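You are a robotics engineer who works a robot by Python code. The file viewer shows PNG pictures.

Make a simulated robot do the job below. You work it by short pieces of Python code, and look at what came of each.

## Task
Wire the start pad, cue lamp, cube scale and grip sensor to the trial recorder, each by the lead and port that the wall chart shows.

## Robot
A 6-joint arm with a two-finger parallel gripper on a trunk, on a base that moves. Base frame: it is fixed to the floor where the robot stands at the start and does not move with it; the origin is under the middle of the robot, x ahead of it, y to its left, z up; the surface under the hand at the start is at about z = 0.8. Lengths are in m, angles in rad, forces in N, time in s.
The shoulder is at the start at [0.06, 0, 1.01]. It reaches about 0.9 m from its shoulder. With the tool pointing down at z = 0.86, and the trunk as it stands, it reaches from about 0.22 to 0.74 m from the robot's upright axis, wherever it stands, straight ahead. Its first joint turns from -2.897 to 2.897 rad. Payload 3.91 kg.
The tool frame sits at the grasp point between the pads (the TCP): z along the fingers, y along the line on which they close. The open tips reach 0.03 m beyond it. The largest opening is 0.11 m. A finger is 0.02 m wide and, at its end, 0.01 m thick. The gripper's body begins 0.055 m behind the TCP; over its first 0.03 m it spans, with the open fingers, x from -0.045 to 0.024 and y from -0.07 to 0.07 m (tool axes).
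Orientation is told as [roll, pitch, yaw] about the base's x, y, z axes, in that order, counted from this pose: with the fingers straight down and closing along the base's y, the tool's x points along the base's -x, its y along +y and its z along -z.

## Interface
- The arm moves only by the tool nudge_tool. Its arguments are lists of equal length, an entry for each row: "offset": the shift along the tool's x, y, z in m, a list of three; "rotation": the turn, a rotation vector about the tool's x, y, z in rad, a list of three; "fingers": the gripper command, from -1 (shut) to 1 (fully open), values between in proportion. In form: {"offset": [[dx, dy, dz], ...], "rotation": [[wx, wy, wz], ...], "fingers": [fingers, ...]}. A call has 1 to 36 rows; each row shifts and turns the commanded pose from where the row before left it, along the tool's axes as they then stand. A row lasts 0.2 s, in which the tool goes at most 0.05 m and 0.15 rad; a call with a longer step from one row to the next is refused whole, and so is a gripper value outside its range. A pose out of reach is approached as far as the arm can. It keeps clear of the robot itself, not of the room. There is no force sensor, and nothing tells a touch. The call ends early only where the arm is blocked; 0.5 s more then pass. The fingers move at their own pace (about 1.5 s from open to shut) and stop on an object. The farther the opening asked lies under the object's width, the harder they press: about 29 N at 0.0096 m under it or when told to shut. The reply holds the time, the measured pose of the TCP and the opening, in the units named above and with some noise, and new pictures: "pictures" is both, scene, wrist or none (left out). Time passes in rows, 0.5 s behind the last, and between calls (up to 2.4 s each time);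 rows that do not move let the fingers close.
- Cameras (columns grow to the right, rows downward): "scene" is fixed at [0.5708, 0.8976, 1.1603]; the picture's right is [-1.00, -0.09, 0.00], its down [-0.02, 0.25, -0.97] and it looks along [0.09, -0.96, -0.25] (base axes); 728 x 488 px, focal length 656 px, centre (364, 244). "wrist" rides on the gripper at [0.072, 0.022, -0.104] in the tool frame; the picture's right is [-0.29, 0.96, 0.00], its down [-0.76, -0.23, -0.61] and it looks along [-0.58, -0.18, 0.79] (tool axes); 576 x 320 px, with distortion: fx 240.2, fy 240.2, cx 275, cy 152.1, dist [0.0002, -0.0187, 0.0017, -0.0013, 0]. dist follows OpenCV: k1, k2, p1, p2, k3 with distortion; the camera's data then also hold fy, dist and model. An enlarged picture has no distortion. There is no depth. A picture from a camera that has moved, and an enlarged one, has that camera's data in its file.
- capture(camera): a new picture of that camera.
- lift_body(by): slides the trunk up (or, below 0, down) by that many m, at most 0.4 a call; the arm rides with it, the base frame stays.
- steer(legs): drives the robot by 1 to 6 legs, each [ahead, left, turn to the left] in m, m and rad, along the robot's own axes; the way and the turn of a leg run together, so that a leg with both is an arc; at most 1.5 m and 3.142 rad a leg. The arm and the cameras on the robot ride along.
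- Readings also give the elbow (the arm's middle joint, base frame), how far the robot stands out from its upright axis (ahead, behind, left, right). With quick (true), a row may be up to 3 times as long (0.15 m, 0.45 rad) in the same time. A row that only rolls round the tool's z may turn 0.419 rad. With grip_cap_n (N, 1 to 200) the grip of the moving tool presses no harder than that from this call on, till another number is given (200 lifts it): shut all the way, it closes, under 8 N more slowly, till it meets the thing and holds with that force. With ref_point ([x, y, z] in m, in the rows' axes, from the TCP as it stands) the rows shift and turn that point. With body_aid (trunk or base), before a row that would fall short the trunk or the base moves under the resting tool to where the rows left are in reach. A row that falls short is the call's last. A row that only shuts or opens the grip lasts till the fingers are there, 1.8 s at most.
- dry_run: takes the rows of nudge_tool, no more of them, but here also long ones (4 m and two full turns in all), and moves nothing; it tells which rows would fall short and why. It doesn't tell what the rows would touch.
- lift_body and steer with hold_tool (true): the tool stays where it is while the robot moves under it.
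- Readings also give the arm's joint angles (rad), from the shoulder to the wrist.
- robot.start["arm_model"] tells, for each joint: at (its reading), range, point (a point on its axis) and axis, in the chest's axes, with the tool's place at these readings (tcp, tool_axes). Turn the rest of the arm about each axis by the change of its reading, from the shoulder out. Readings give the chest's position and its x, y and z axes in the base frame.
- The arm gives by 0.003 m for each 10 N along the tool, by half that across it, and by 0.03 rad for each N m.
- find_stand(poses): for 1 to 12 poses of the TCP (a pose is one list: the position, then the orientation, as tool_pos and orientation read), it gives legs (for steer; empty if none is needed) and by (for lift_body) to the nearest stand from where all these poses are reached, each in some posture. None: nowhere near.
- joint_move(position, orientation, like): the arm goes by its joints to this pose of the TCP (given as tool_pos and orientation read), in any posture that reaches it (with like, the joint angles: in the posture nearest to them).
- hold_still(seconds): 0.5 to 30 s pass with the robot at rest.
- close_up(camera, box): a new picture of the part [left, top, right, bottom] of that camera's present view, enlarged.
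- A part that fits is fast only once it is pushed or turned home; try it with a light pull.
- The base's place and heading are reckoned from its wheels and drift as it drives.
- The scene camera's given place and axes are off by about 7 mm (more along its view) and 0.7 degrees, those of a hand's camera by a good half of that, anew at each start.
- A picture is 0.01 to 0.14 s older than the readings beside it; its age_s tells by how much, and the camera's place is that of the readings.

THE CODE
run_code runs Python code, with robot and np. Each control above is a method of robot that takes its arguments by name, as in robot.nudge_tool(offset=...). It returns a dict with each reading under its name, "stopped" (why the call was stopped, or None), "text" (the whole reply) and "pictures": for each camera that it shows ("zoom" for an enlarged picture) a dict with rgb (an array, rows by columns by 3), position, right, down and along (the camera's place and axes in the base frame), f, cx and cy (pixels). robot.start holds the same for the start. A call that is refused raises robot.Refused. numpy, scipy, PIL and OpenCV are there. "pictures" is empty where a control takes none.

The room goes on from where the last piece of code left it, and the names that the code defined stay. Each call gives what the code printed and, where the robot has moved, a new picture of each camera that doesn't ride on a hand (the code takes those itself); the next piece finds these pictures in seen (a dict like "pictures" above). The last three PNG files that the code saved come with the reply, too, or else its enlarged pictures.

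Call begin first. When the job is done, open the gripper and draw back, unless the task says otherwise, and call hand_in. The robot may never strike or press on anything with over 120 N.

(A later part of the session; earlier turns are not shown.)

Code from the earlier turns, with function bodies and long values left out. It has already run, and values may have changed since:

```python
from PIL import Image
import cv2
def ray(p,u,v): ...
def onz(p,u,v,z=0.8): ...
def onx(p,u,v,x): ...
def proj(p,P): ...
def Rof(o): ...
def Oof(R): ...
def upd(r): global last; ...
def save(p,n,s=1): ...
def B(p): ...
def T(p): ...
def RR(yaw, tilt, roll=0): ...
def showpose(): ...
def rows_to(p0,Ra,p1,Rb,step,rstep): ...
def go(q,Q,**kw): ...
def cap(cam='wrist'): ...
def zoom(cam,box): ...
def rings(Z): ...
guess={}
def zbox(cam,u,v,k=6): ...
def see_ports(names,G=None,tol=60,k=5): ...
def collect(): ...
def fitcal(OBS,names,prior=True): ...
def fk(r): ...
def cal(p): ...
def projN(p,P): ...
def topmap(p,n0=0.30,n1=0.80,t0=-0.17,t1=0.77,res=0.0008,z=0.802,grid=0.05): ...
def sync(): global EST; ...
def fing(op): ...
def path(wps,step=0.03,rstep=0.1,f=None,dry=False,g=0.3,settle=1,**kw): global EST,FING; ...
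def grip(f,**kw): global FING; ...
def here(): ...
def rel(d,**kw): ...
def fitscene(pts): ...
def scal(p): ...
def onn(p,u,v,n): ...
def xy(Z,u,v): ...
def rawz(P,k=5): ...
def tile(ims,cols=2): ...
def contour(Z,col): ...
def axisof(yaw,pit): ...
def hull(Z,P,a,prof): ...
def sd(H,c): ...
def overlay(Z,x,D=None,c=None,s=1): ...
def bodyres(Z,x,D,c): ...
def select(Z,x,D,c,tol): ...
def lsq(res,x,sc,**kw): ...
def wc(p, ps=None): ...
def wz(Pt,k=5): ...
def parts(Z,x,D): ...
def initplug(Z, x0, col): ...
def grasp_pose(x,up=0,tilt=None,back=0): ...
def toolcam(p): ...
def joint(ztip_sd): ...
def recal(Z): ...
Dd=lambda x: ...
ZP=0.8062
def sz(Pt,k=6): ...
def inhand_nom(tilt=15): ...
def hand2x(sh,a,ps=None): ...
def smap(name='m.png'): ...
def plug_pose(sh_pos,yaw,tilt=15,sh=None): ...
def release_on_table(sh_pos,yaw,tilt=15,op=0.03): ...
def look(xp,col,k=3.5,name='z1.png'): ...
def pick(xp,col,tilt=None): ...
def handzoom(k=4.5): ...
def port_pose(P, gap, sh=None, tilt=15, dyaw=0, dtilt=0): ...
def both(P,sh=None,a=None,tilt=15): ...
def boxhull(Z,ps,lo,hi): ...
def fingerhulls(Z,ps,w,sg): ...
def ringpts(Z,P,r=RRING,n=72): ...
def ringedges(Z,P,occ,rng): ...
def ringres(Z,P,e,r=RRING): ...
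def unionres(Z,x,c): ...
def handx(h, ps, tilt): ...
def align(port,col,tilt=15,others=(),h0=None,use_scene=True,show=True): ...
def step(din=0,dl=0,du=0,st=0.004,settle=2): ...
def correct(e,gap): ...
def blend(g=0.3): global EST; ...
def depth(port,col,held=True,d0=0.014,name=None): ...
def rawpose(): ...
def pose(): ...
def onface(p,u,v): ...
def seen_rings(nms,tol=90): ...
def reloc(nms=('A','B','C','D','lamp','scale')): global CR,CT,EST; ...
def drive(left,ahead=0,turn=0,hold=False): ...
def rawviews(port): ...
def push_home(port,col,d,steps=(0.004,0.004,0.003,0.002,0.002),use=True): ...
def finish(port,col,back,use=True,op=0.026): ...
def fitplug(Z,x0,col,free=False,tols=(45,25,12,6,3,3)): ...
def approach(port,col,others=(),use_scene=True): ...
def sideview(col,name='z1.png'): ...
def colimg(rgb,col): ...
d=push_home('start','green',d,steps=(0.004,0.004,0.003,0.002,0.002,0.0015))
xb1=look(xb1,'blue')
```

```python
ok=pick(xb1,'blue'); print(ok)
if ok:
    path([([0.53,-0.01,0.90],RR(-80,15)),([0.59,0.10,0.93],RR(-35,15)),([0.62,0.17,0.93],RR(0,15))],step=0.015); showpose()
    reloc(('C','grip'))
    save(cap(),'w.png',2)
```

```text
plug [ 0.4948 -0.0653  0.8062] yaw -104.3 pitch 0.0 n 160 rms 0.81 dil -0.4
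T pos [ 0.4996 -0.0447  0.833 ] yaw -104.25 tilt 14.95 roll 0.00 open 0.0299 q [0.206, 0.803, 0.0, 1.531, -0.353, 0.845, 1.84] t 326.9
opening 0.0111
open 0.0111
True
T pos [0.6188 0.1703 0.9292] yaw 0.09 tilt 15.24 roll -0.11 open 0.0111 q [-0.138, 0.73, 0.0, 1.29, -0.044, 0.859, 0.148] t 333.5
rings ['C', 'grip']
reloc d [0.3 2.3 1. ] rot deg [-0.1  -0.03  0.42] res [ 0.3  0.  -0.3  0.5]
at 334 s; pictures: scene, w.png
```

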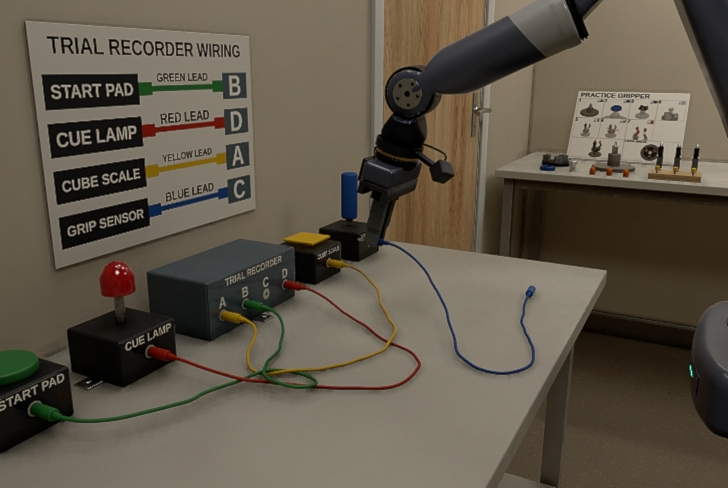

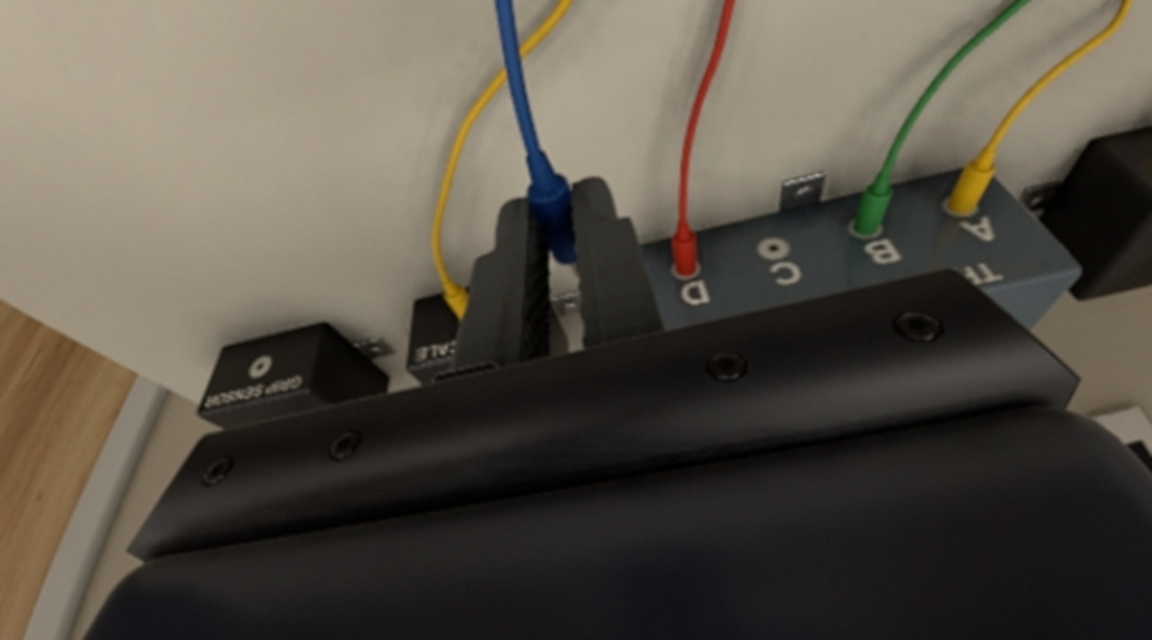

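```python
def colimg(rgb,col):
    f=cv2.GaussianBlur(rgb.astype(np.float32),(0,0),0.8); R,G,Bl=f[...,0],f[...,1],f[...,2]; s=R+G+Bl+20
    if col=='red': return (R-G)/s-0.2
    if col=='green': return (G-R)/s-0.05
    if col=='blue': return np.minimum((Bl-R)/s-0.07,(Bl-G)/s-0.05)
    if col=='yellow': return ((R+G)/2-Bl)/s-0.24
path([port_pose(guess['C']+[0,0,0.05],0.07),port_pose(guess['C']+[0,0,0.012],0.05)],step=0.012)
e=approach('C','blue')
```

```text
T pos [0.7065 0.2721 0.8561] yaw -0.58 tilt 14.90 roll 0.11 open 0.0111 q [-0.281, 1.108, 0.0, 0.813, -0.084, 0.972, 0.325] t 338.5
tip-port mm (in,left,up) [-15.79  -0.22   1.28] yaw -0.0 pitch 0.2 | tool d [0.9 0.1 0. ] hand [-1.4   1.53 -0.03] [ 0.2 -0. ] n 54 [34] 50
tip-port mm (in,left,up) [-4.82  1.05  0.53] yaw -0.0 pitch 0.3 | tool d [1.1 1.1 0.4] hand [-1.48  1.59 -0.05] [ 0.2 -0.1] n 53 [48] 51
tip-port mm (in,left,up) [-1.65 -0.32 -0.66] yaw -0.0 pitch 0.3 | tool d [ 1.2  0.8 -0.1] hand [-1.36  1.48 -0.08] [ 0.3 -0.1] n 54 [43] 52
at 340 s; pictures: scene, z1.png, z2.png
```

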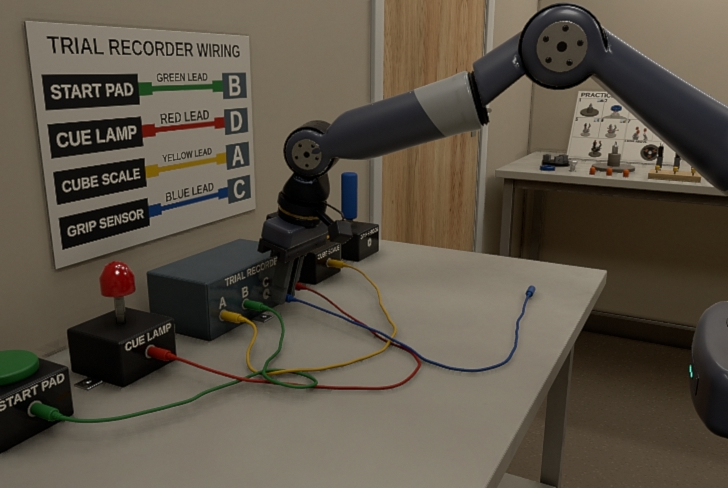

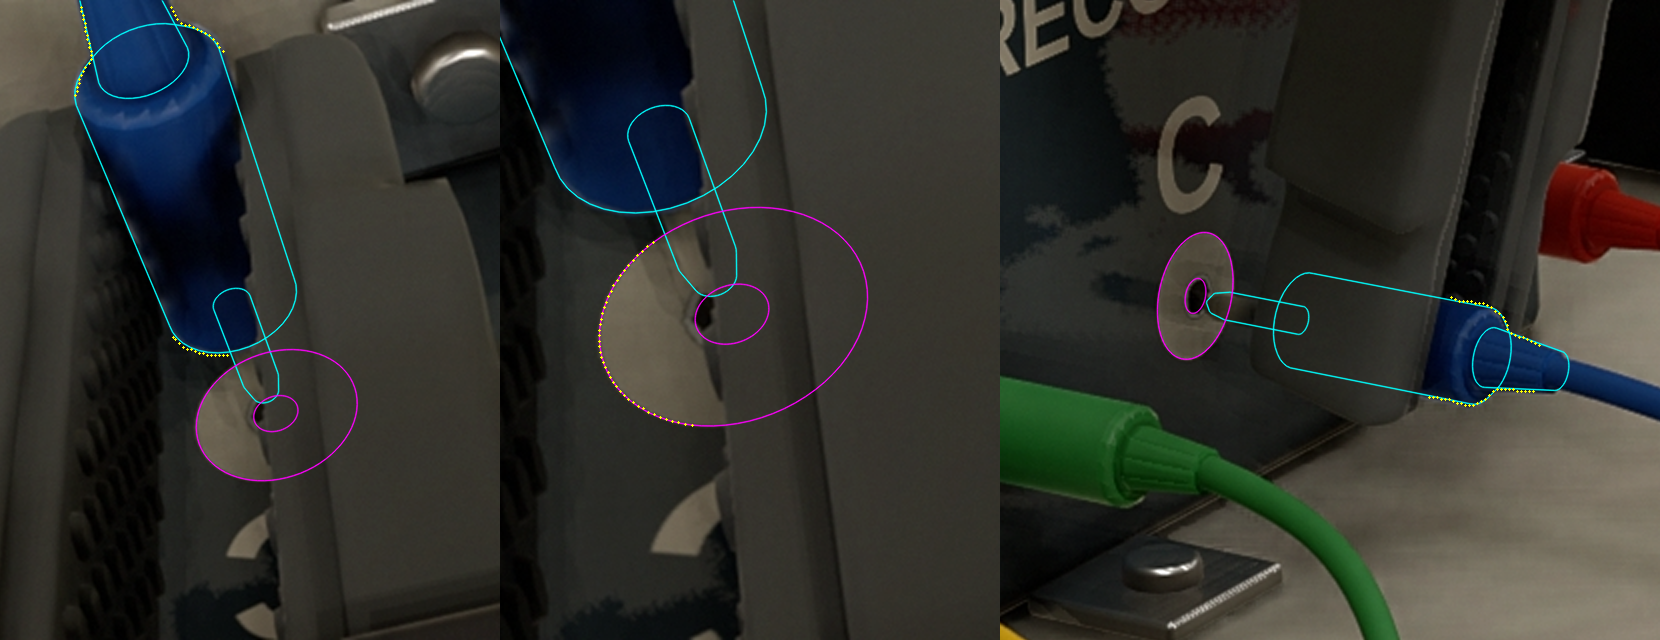

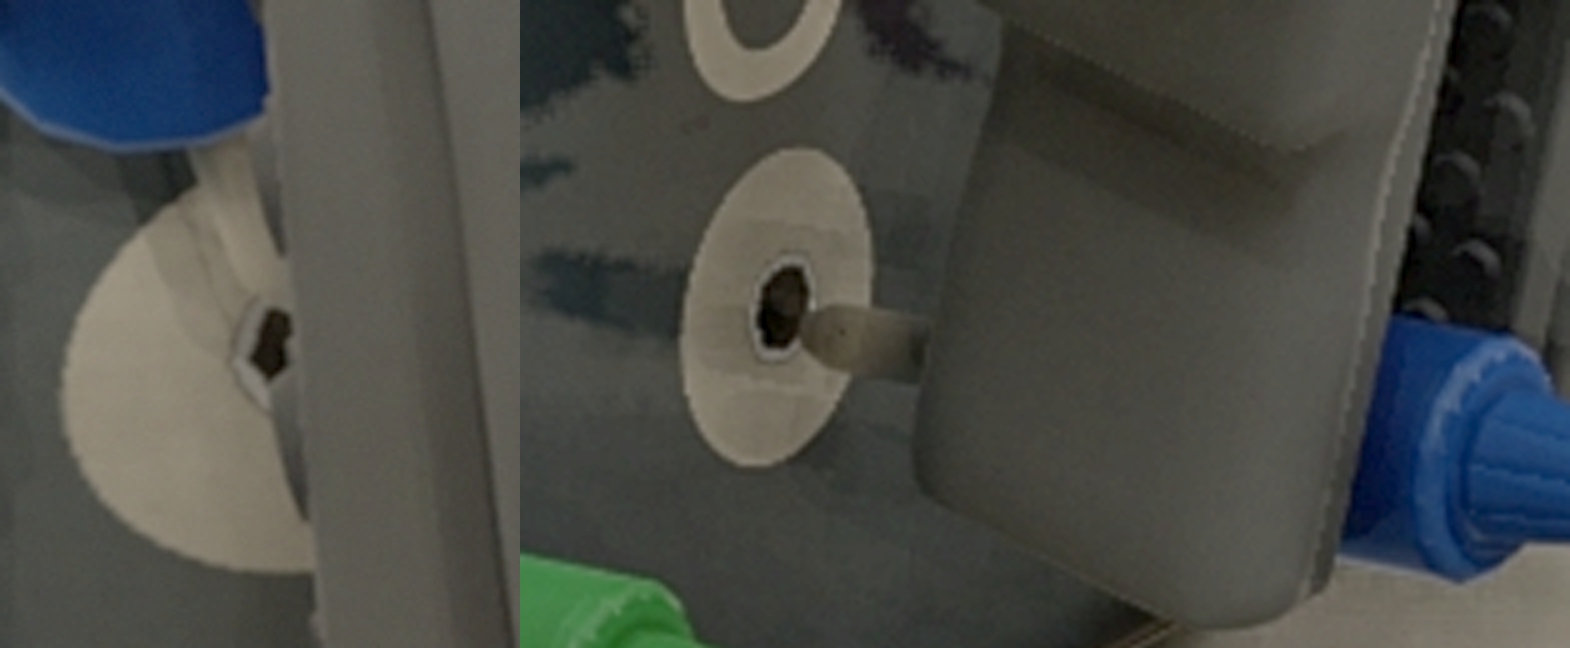

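```python
step(0.0005,0.0002,0.001)
e,xf=align('C','blue',show=False)
step(0.005,-e[1]*0.7,(0.0003-e[2])*0.7,st=0.0015); print(T(pose()[0]),here())
d=depth('C','blue',d0=0.003); rawviews('C')
if d>0.002: d=push_home('C','blue',d)
```

```text
tip-port mm (in,left,up) [-1.67 -0.07  0.52] yaw -0.0 pitch 0.2 | tool d [ 0.8  0.9 -0.1] hand [-1.5   1.66 -0.07] [ 0.2 -0.1] n 54 [44] 51
[0.7269 0.2735 0.8556] [0.7265 0.2719 0.8559]
C blue depth 2.96 up 0.33 pitch 0.0 n 50
lag 0.1 [0.7304 0.2729 0.8564] 0.0111 C blue depth 6.52 up 0.50 pitch 0.2 n 51
lag 2.6 [0.7318 0.2727 0.8559] 0.0111 C blue depth 8.17 up 0.48 pitch -0.1 n 49
lag 1.5 [0.736  0.2729 0.8551] 0.0111 C blue depth 10.62 up 0.56 pitch 0.4 n 55
lag 2.6 [0.7369 0.2741 0.8556] 0.0111 C blue depth 12.68 up 0.53 pitch 0.5 n 53
lag 4.4 [0.737  0.2727 0.8556] 0.0111 C blue depth 13.35 up 0.53 pitch 0.3 n 48
at 347 s; pictures: scene, z2.png
```

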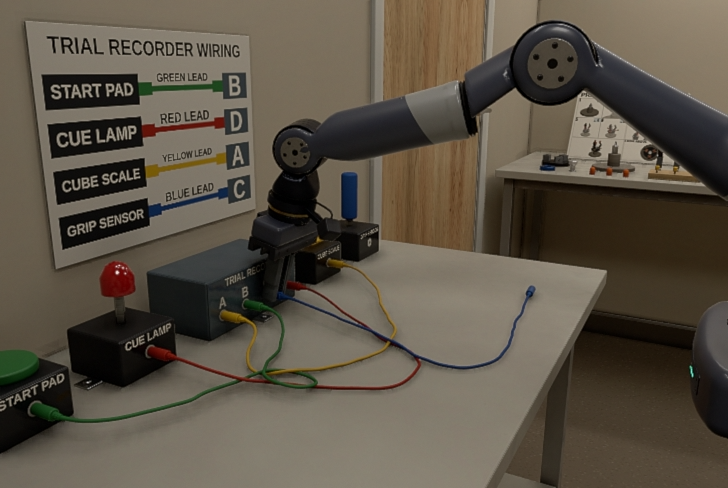

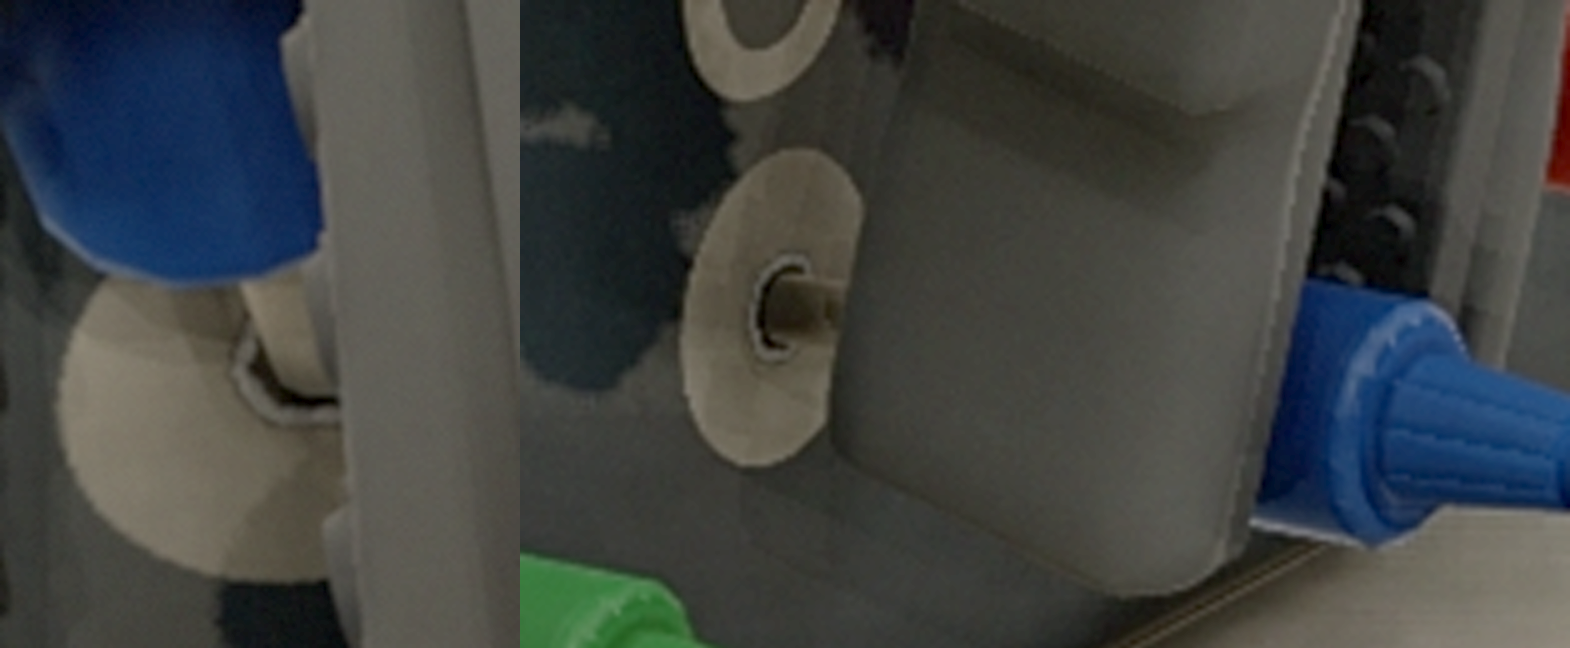

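```python
d=push_home('C','blue',d,steps=(0.0015,))
finish('C','blue',0.0055,op=0.024)
go([0.60,0.12,1.05],RR(0,15)); smap()
```

```text
lag 5.8 [0.7371 0.2728 0.8557] 0.0111 C blue depth 13.35 up 0.60 pitch 0.2 n 49
pull [0.7368 0.2726 0.8552] [0.736  0.2718 0.8559]
C blue depth 13.42 up 0.24 pitch 0.6 n 48
opening 0.0239
C blue depth 13.85 up 0.17 pitch -0.0 n 146
at 356 s; pictures: scene, z1.png, z2.png, m.png
```

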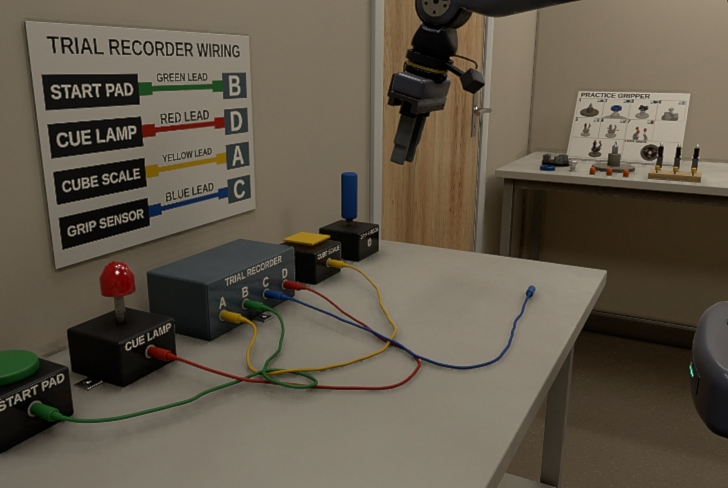

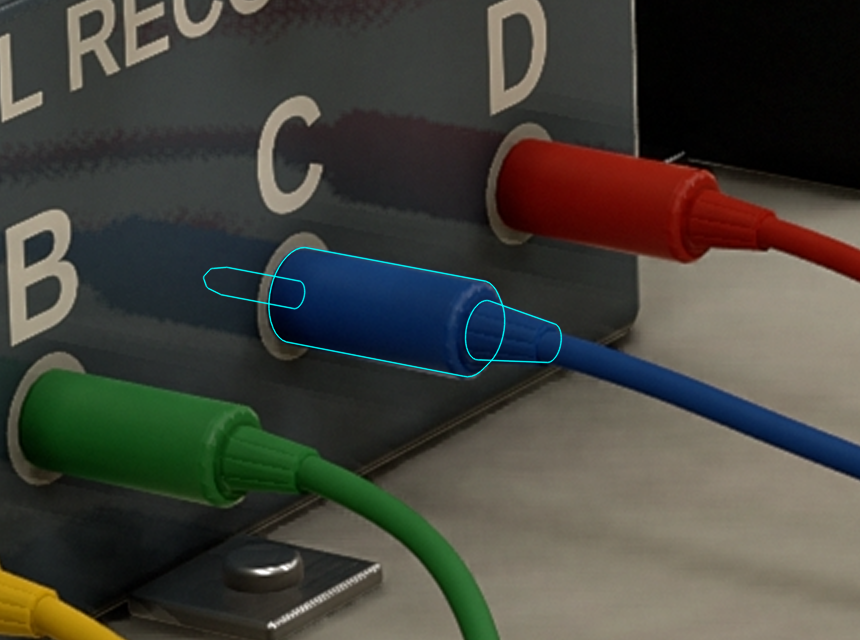

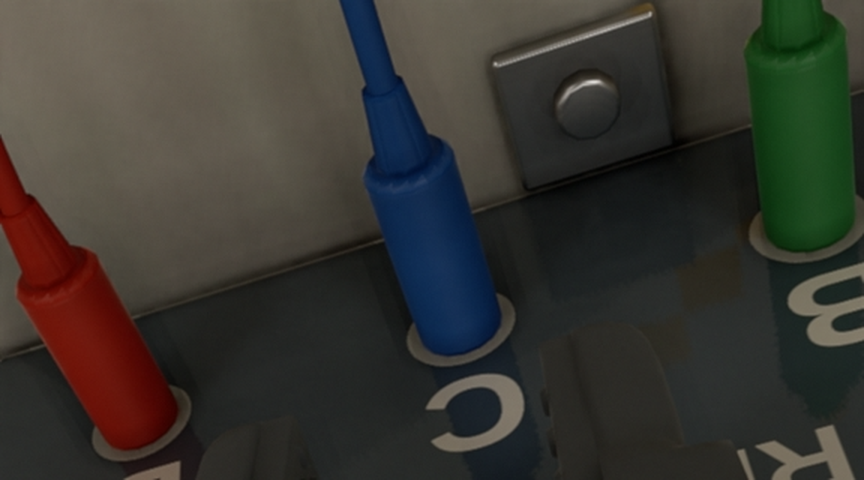

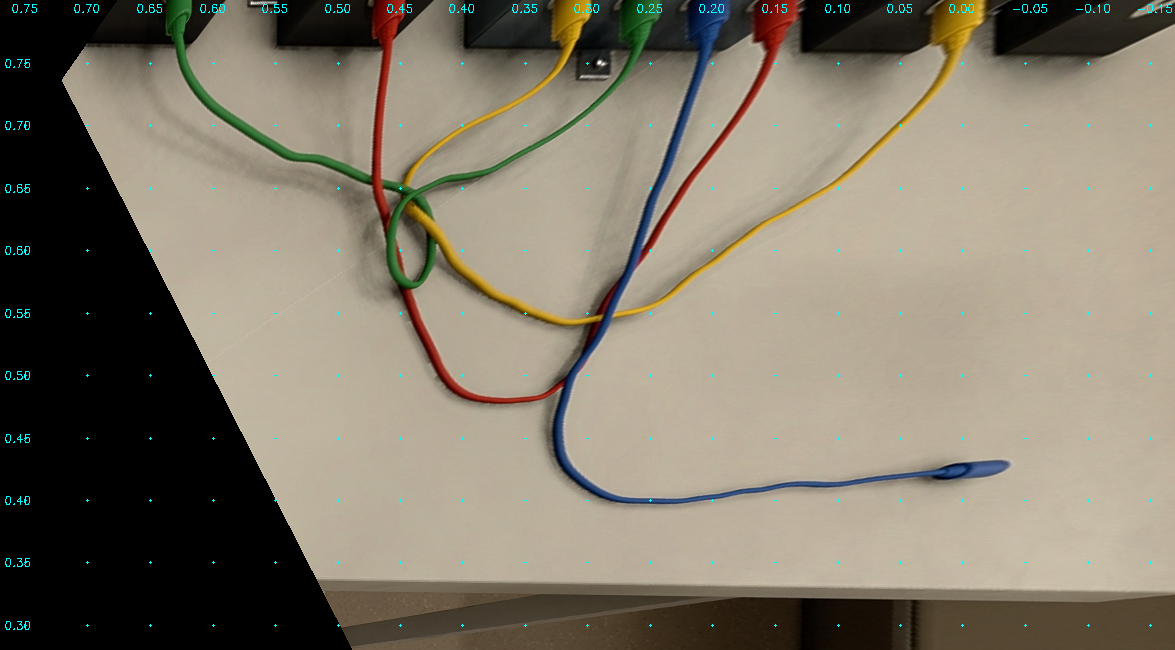

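```python
xb2=np.array([0.423,-0.015,ZP,np.radians(-86),0])
path([([0.50,0.03,0.99],RR(-60,15)),grasp_pose(xb2,0.12),grasp_pose(xb2,0.04)],f=fing(0.03)); showpose()
xb2=look(xb2,'blue')
```

```text
T pos [0.4216 0.0051 0.8733] yaw -86.01 tilt 14.90 roll -0.06 open 0.0299 q [0.126, 0.527, 0.0, 1.878, -0.393, 0.721, 1.662] t 360.0
plug [ 0.4212 -0.0067  0.8062] yaw -86.1 pitch 0.0 n 164 rms 0.62 dil 0.2
plug [ 0.4211 -0.008   0.805 ] yaw -85.5 pitch 5.2 n 164 rms 0.57 dil 0.7
at 360 s; pictures: scene, z1.png
```

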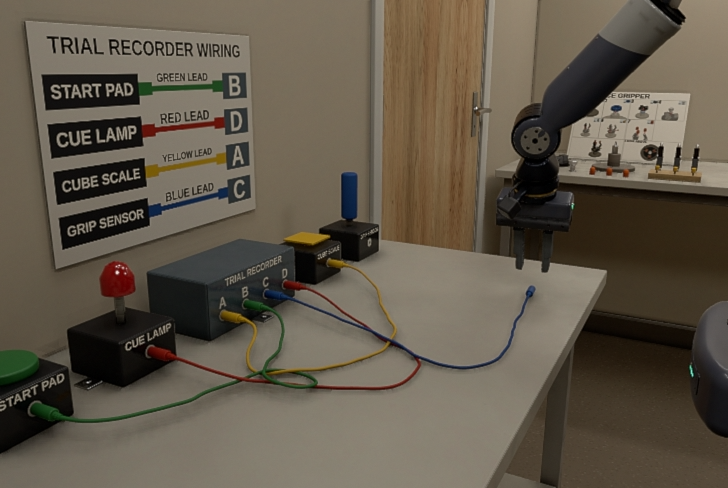

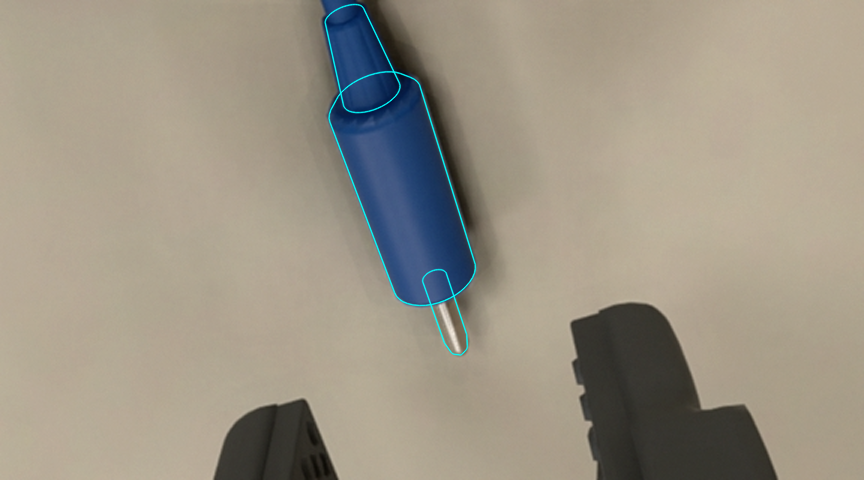

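```python
ok=pick(xb2,'blue'); print(ok)
if ok:
    path([([0.50,-0.02,0.885],RR(-65,15)),([0.60,-0.05,0.885],RR(-25,15)),port_pose(guess['grip']+[0,0,0.01],0.06)],step=0.012)
    e=approach('grip','blue')
```

```text
plug [ 0.4214 -0.007   0.8062] yaw -86.3 pitch 0.0 n 162 rms 0.62 dil 0.1
T pos [0.4201 0.013  0.8325] yaw -86.36 tilt 15.01 roll 0.00 open 0.0299 q [0.103, 0.625, 0.0, 1.901, -0.452, 0.621, 1.772] t 361.6
opening 0.0111
open 0.0111
True
T pos [ 0.7035 -0.0666  0.8573] yaw -0.87 tilt 14.95 roll -0.06 open 0.0111 q [0.278, 1.098, 0.0, 0.834, 0.084, 0.958, -0.309] t 370.3
tip-port mm (in,left,up) [-15.09  -1.26   1.38] yaw -0.1 pitch 0.1 | tool d [ 0.6 -1.5  0.4] hand [-0.79  0.74 -0.02] [ 0.1 -0. ] n 53 [27] 40
tip-port mm (in,left,up) [-4.64  0.44 -0.36] yaw -0.1 pitch 0.2 | tool d [ 1. -1. -0.] hand [-0.85  0.78 -0.05] [ 0.2 -0. ] n 53 [46] 39
tip-port mm (in,left,up) [-1.54 -0.71 -0.1 ] yaw -0.1 pitch 0.3 | tool d [ 1.3 -1.7 -0.3] hand [-0.89  0.9  -0.05] [ 0.2 -0.1] n 54 [41] 40
at 372 s; pictures: scene, z1.png, z2.png
```

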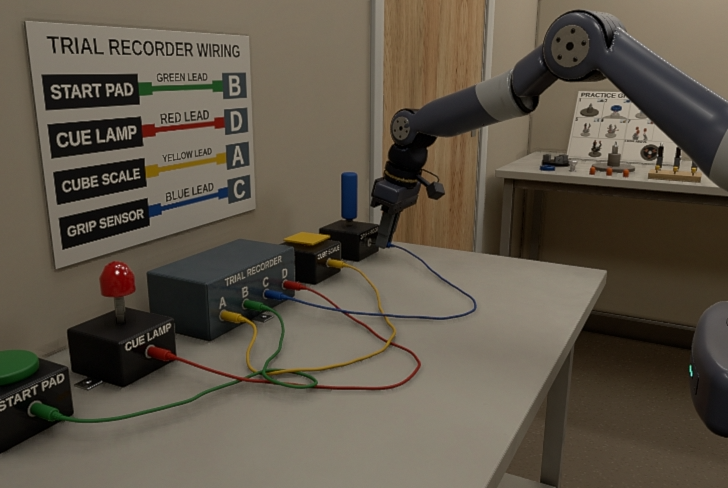

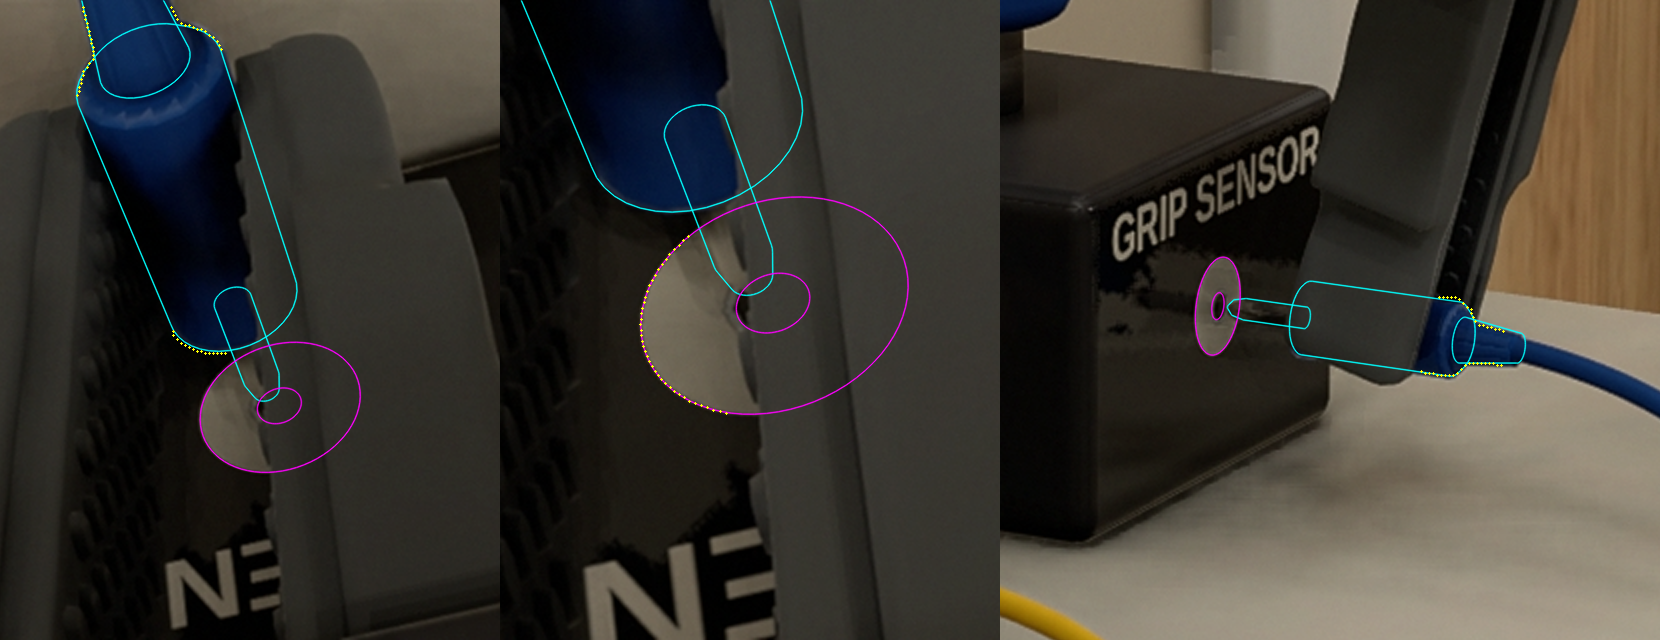

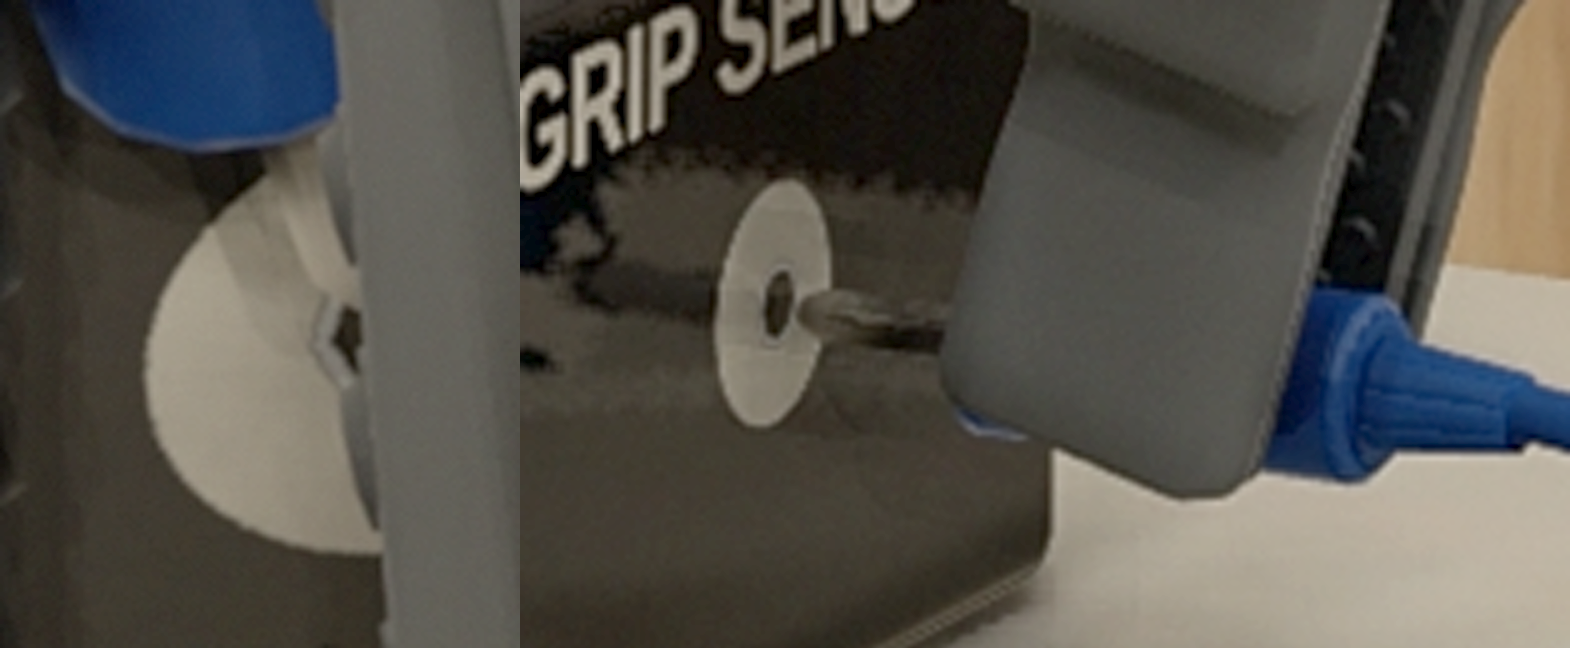

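```python
step(0.0004,0.0006,0.0006)
e,xf=align('grip','blue',show=False)
step(0.005,-e[1]*0.7,(0.0004-e[2])*0.7,st=0.0015); print(T(pose()[0]),here())
d=depth('grip','blue',d0=0.003); rawviews('grip')
if d>0.002: d=push_home('grip','blue',d)
```

```text
tip-port mm (in,left,up) [-0.81 -0.62  1.3 ] yaw -0.1 pitch 0.3 | tool d [ 1.6 -2.2  0.6] hand [-0.83  0.79 -0.06] [ 0.2 -0.1] n 54 [39] 40
[ 0.7216 -0.0671  0.8559] [ 0.7217 -0.0657  0.8559]
grip blue depth 3.18 up 0.39 pitch 0.3 n 35
lag -0.6 [ 0.7263 -0.0673  0.8564] 0.0111 grip blue depth 7.05 up 0.54 pitch 0.6 n 38
lag 1.0 [ 0.7287 -0.067   0.8564] 0.0111 grip blue depth 8.70 up 0.74 pitch 0.4 n 41
lag 4.1 [ 0.7286 -0.0663  0.8557] 0.0111 grip blue depth 9.80 up 0.66 pitch 0.1 n 36
lag 1.7 [ 0.733  -0.0656  0.8566] 0.0111 grip blue depth 13.77 up 0.75 pitch 0.5 n 40
lag 3.7 [ 0.733  -0.0657  0.8567] 0.0111 grip blue depth 13.77 up 0.81 pitch 0.5 n 38
at 378 s; pictures: scene, z2.png
```

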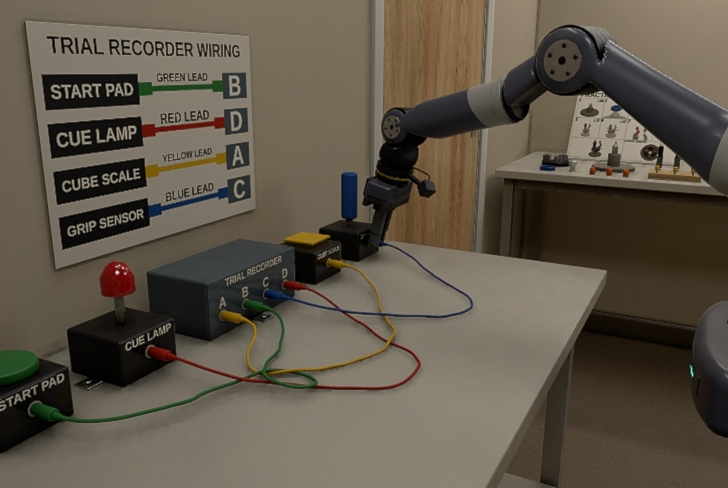

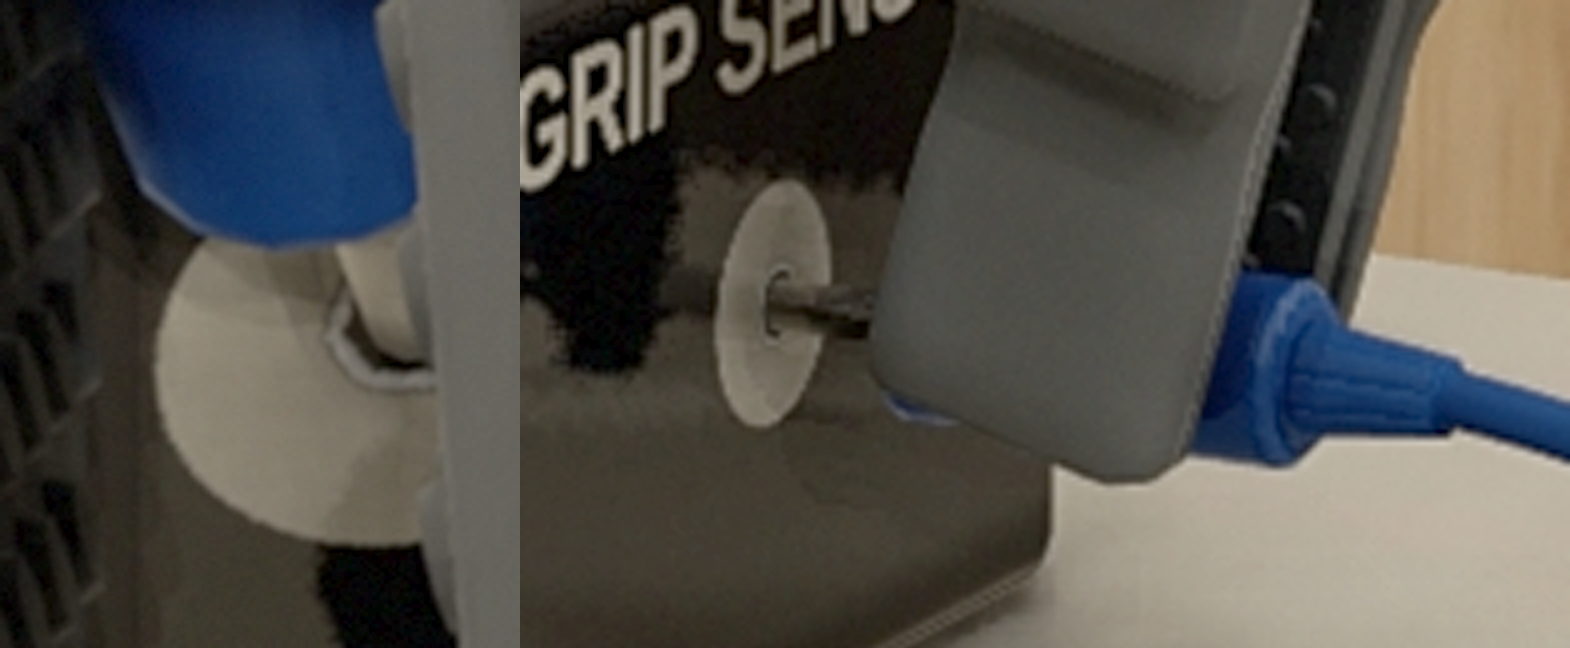

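```python
finish('grip','blue',0.0048)
go([0.58,0.0,1.02],RR(0,15)); go([0.42,0.0,1.14],RR(0,0),f=1.0)
upd(robot.hold_still(seconds=15)); showpose()
PL=[('start','green'),('B','green'),('lamp','red'),('D','red'),('scale','yellow'),('A','yellow'),('grip','blue'),('C','blue')]
for p_,c_ in PL: depth(p_,c_,held=False)
Image.fromarray(tile([sz(guess[p_]-[0.015,0,0])['rgb'][104:384,184:544] for p_,c_ in PL],4)).save('z2.png')
save(zbox('scene',270,365,4),'z3.png',1.5)
smap()
```

```text
pull [ 0.7326 -0.0655  0.8563] [ 0.7304 -0.0658  0.8559]
grip blue depth 13.75 up 0.40 pitch 0.8 n 39
opening 0.026
grip blue depth 14.03 up 0.16 pitch 0.4 n 118
T pos [0.4184 0.0004 1.1386] yaw -0.07 tilt -0.00 roll 0.23 open 0.1099 q [0.281, 0.185, 0.0, 1.382, 0.003, 1.574, -0.286] t 403.4
start green depth 13.85 up 0.31 pitch 1.1 n 150
B green depth 13.93 up 0.12 pitch 0.5 n 152
lamp red depth 13.79 up 0.03 pitch -0.6 n 166
D red depth 13.92 up 0.05 pitch 0.1 n 142
scale yellow depth 13.94 up 0.04 pitch 0.7 n 129
A yellow depth 13.96 up -0.06 pitch 0.1 n 154
grip blue depth 15.88 up 0.17 pitch 0.4 n 111
C blue depth 13.84 up 0.17 pitch 0.2 n 146
at 403 s; pictures: scene, z2.png, z3.png, m.png
```

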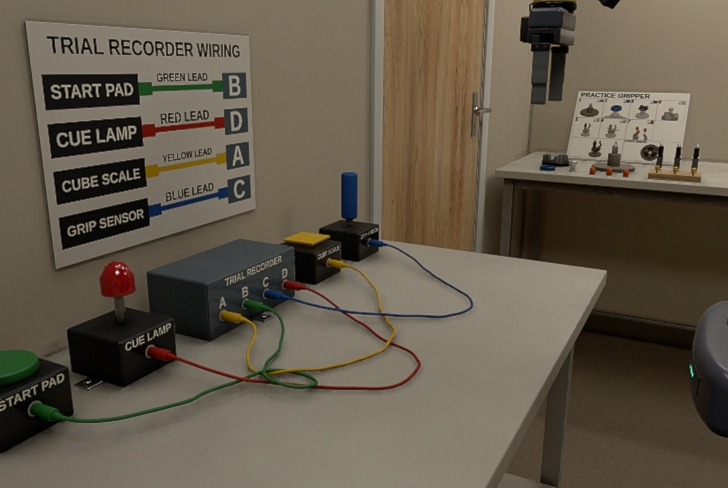

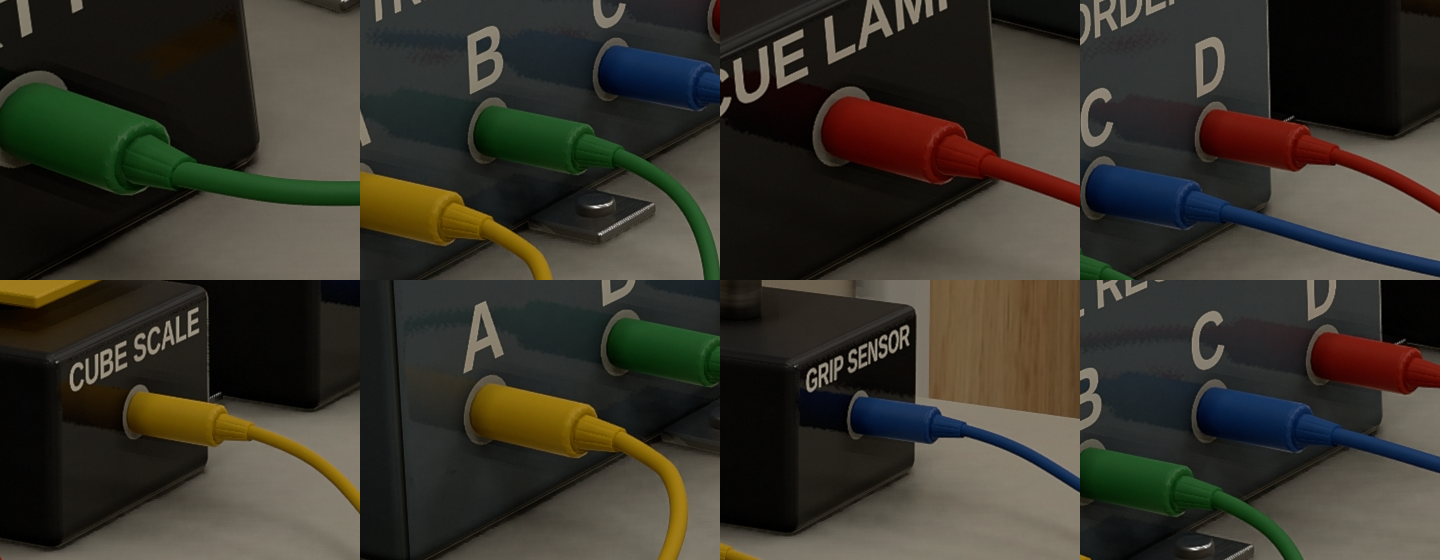

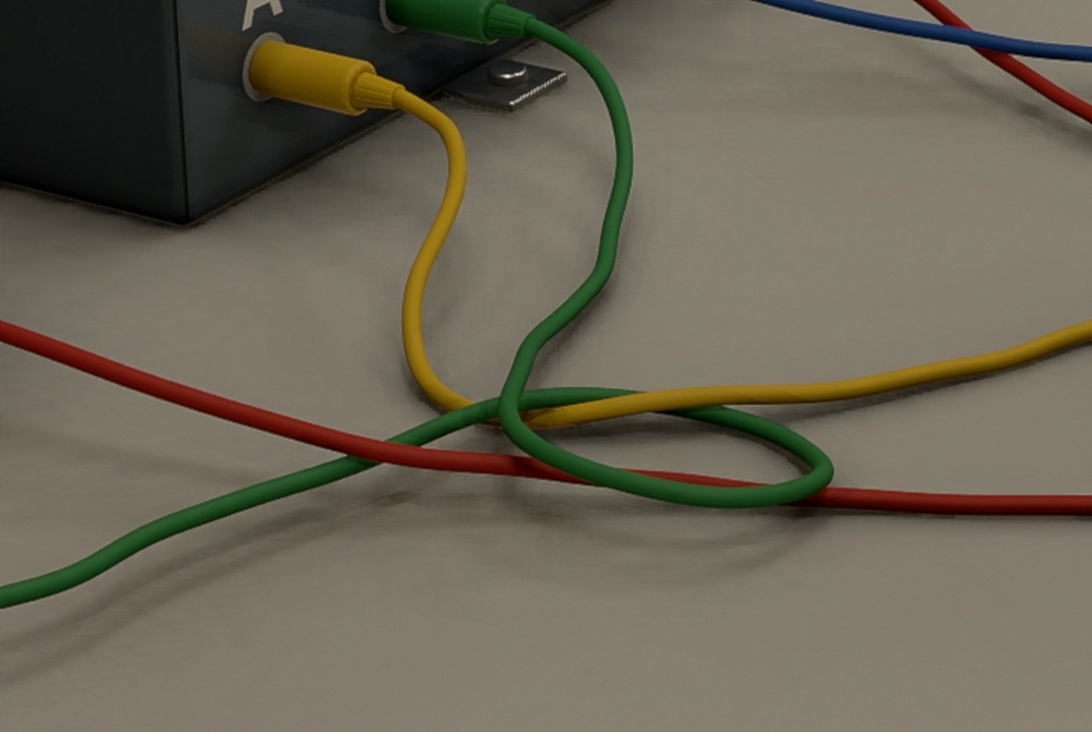

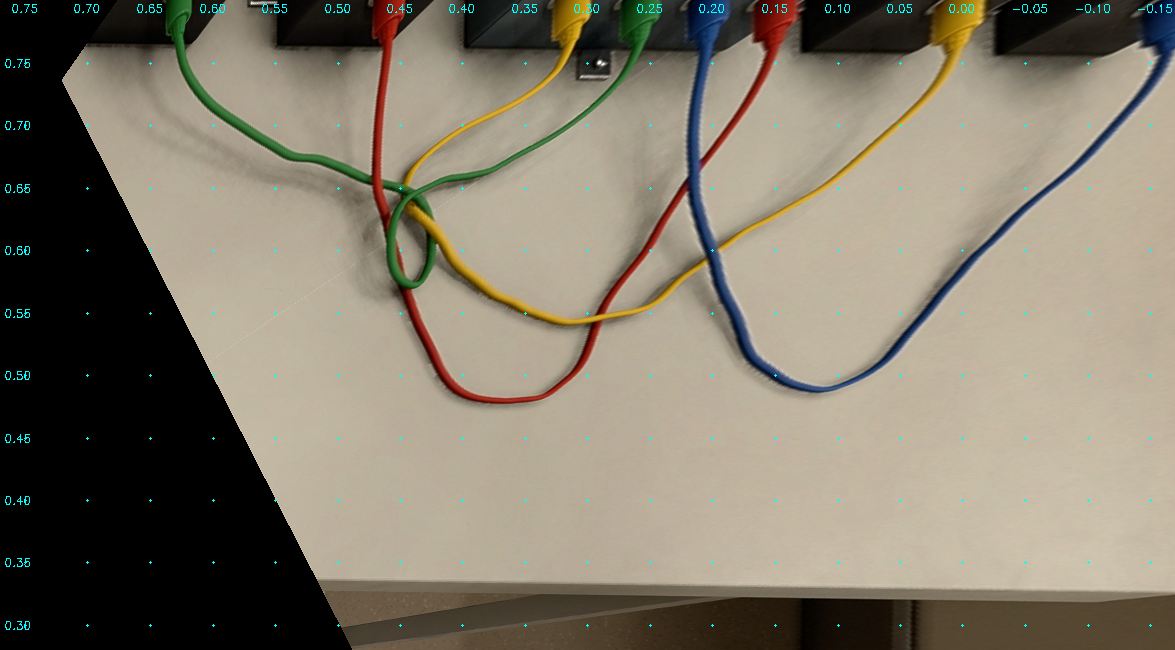

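Request:
hand_in()

```text
Handed in.
```

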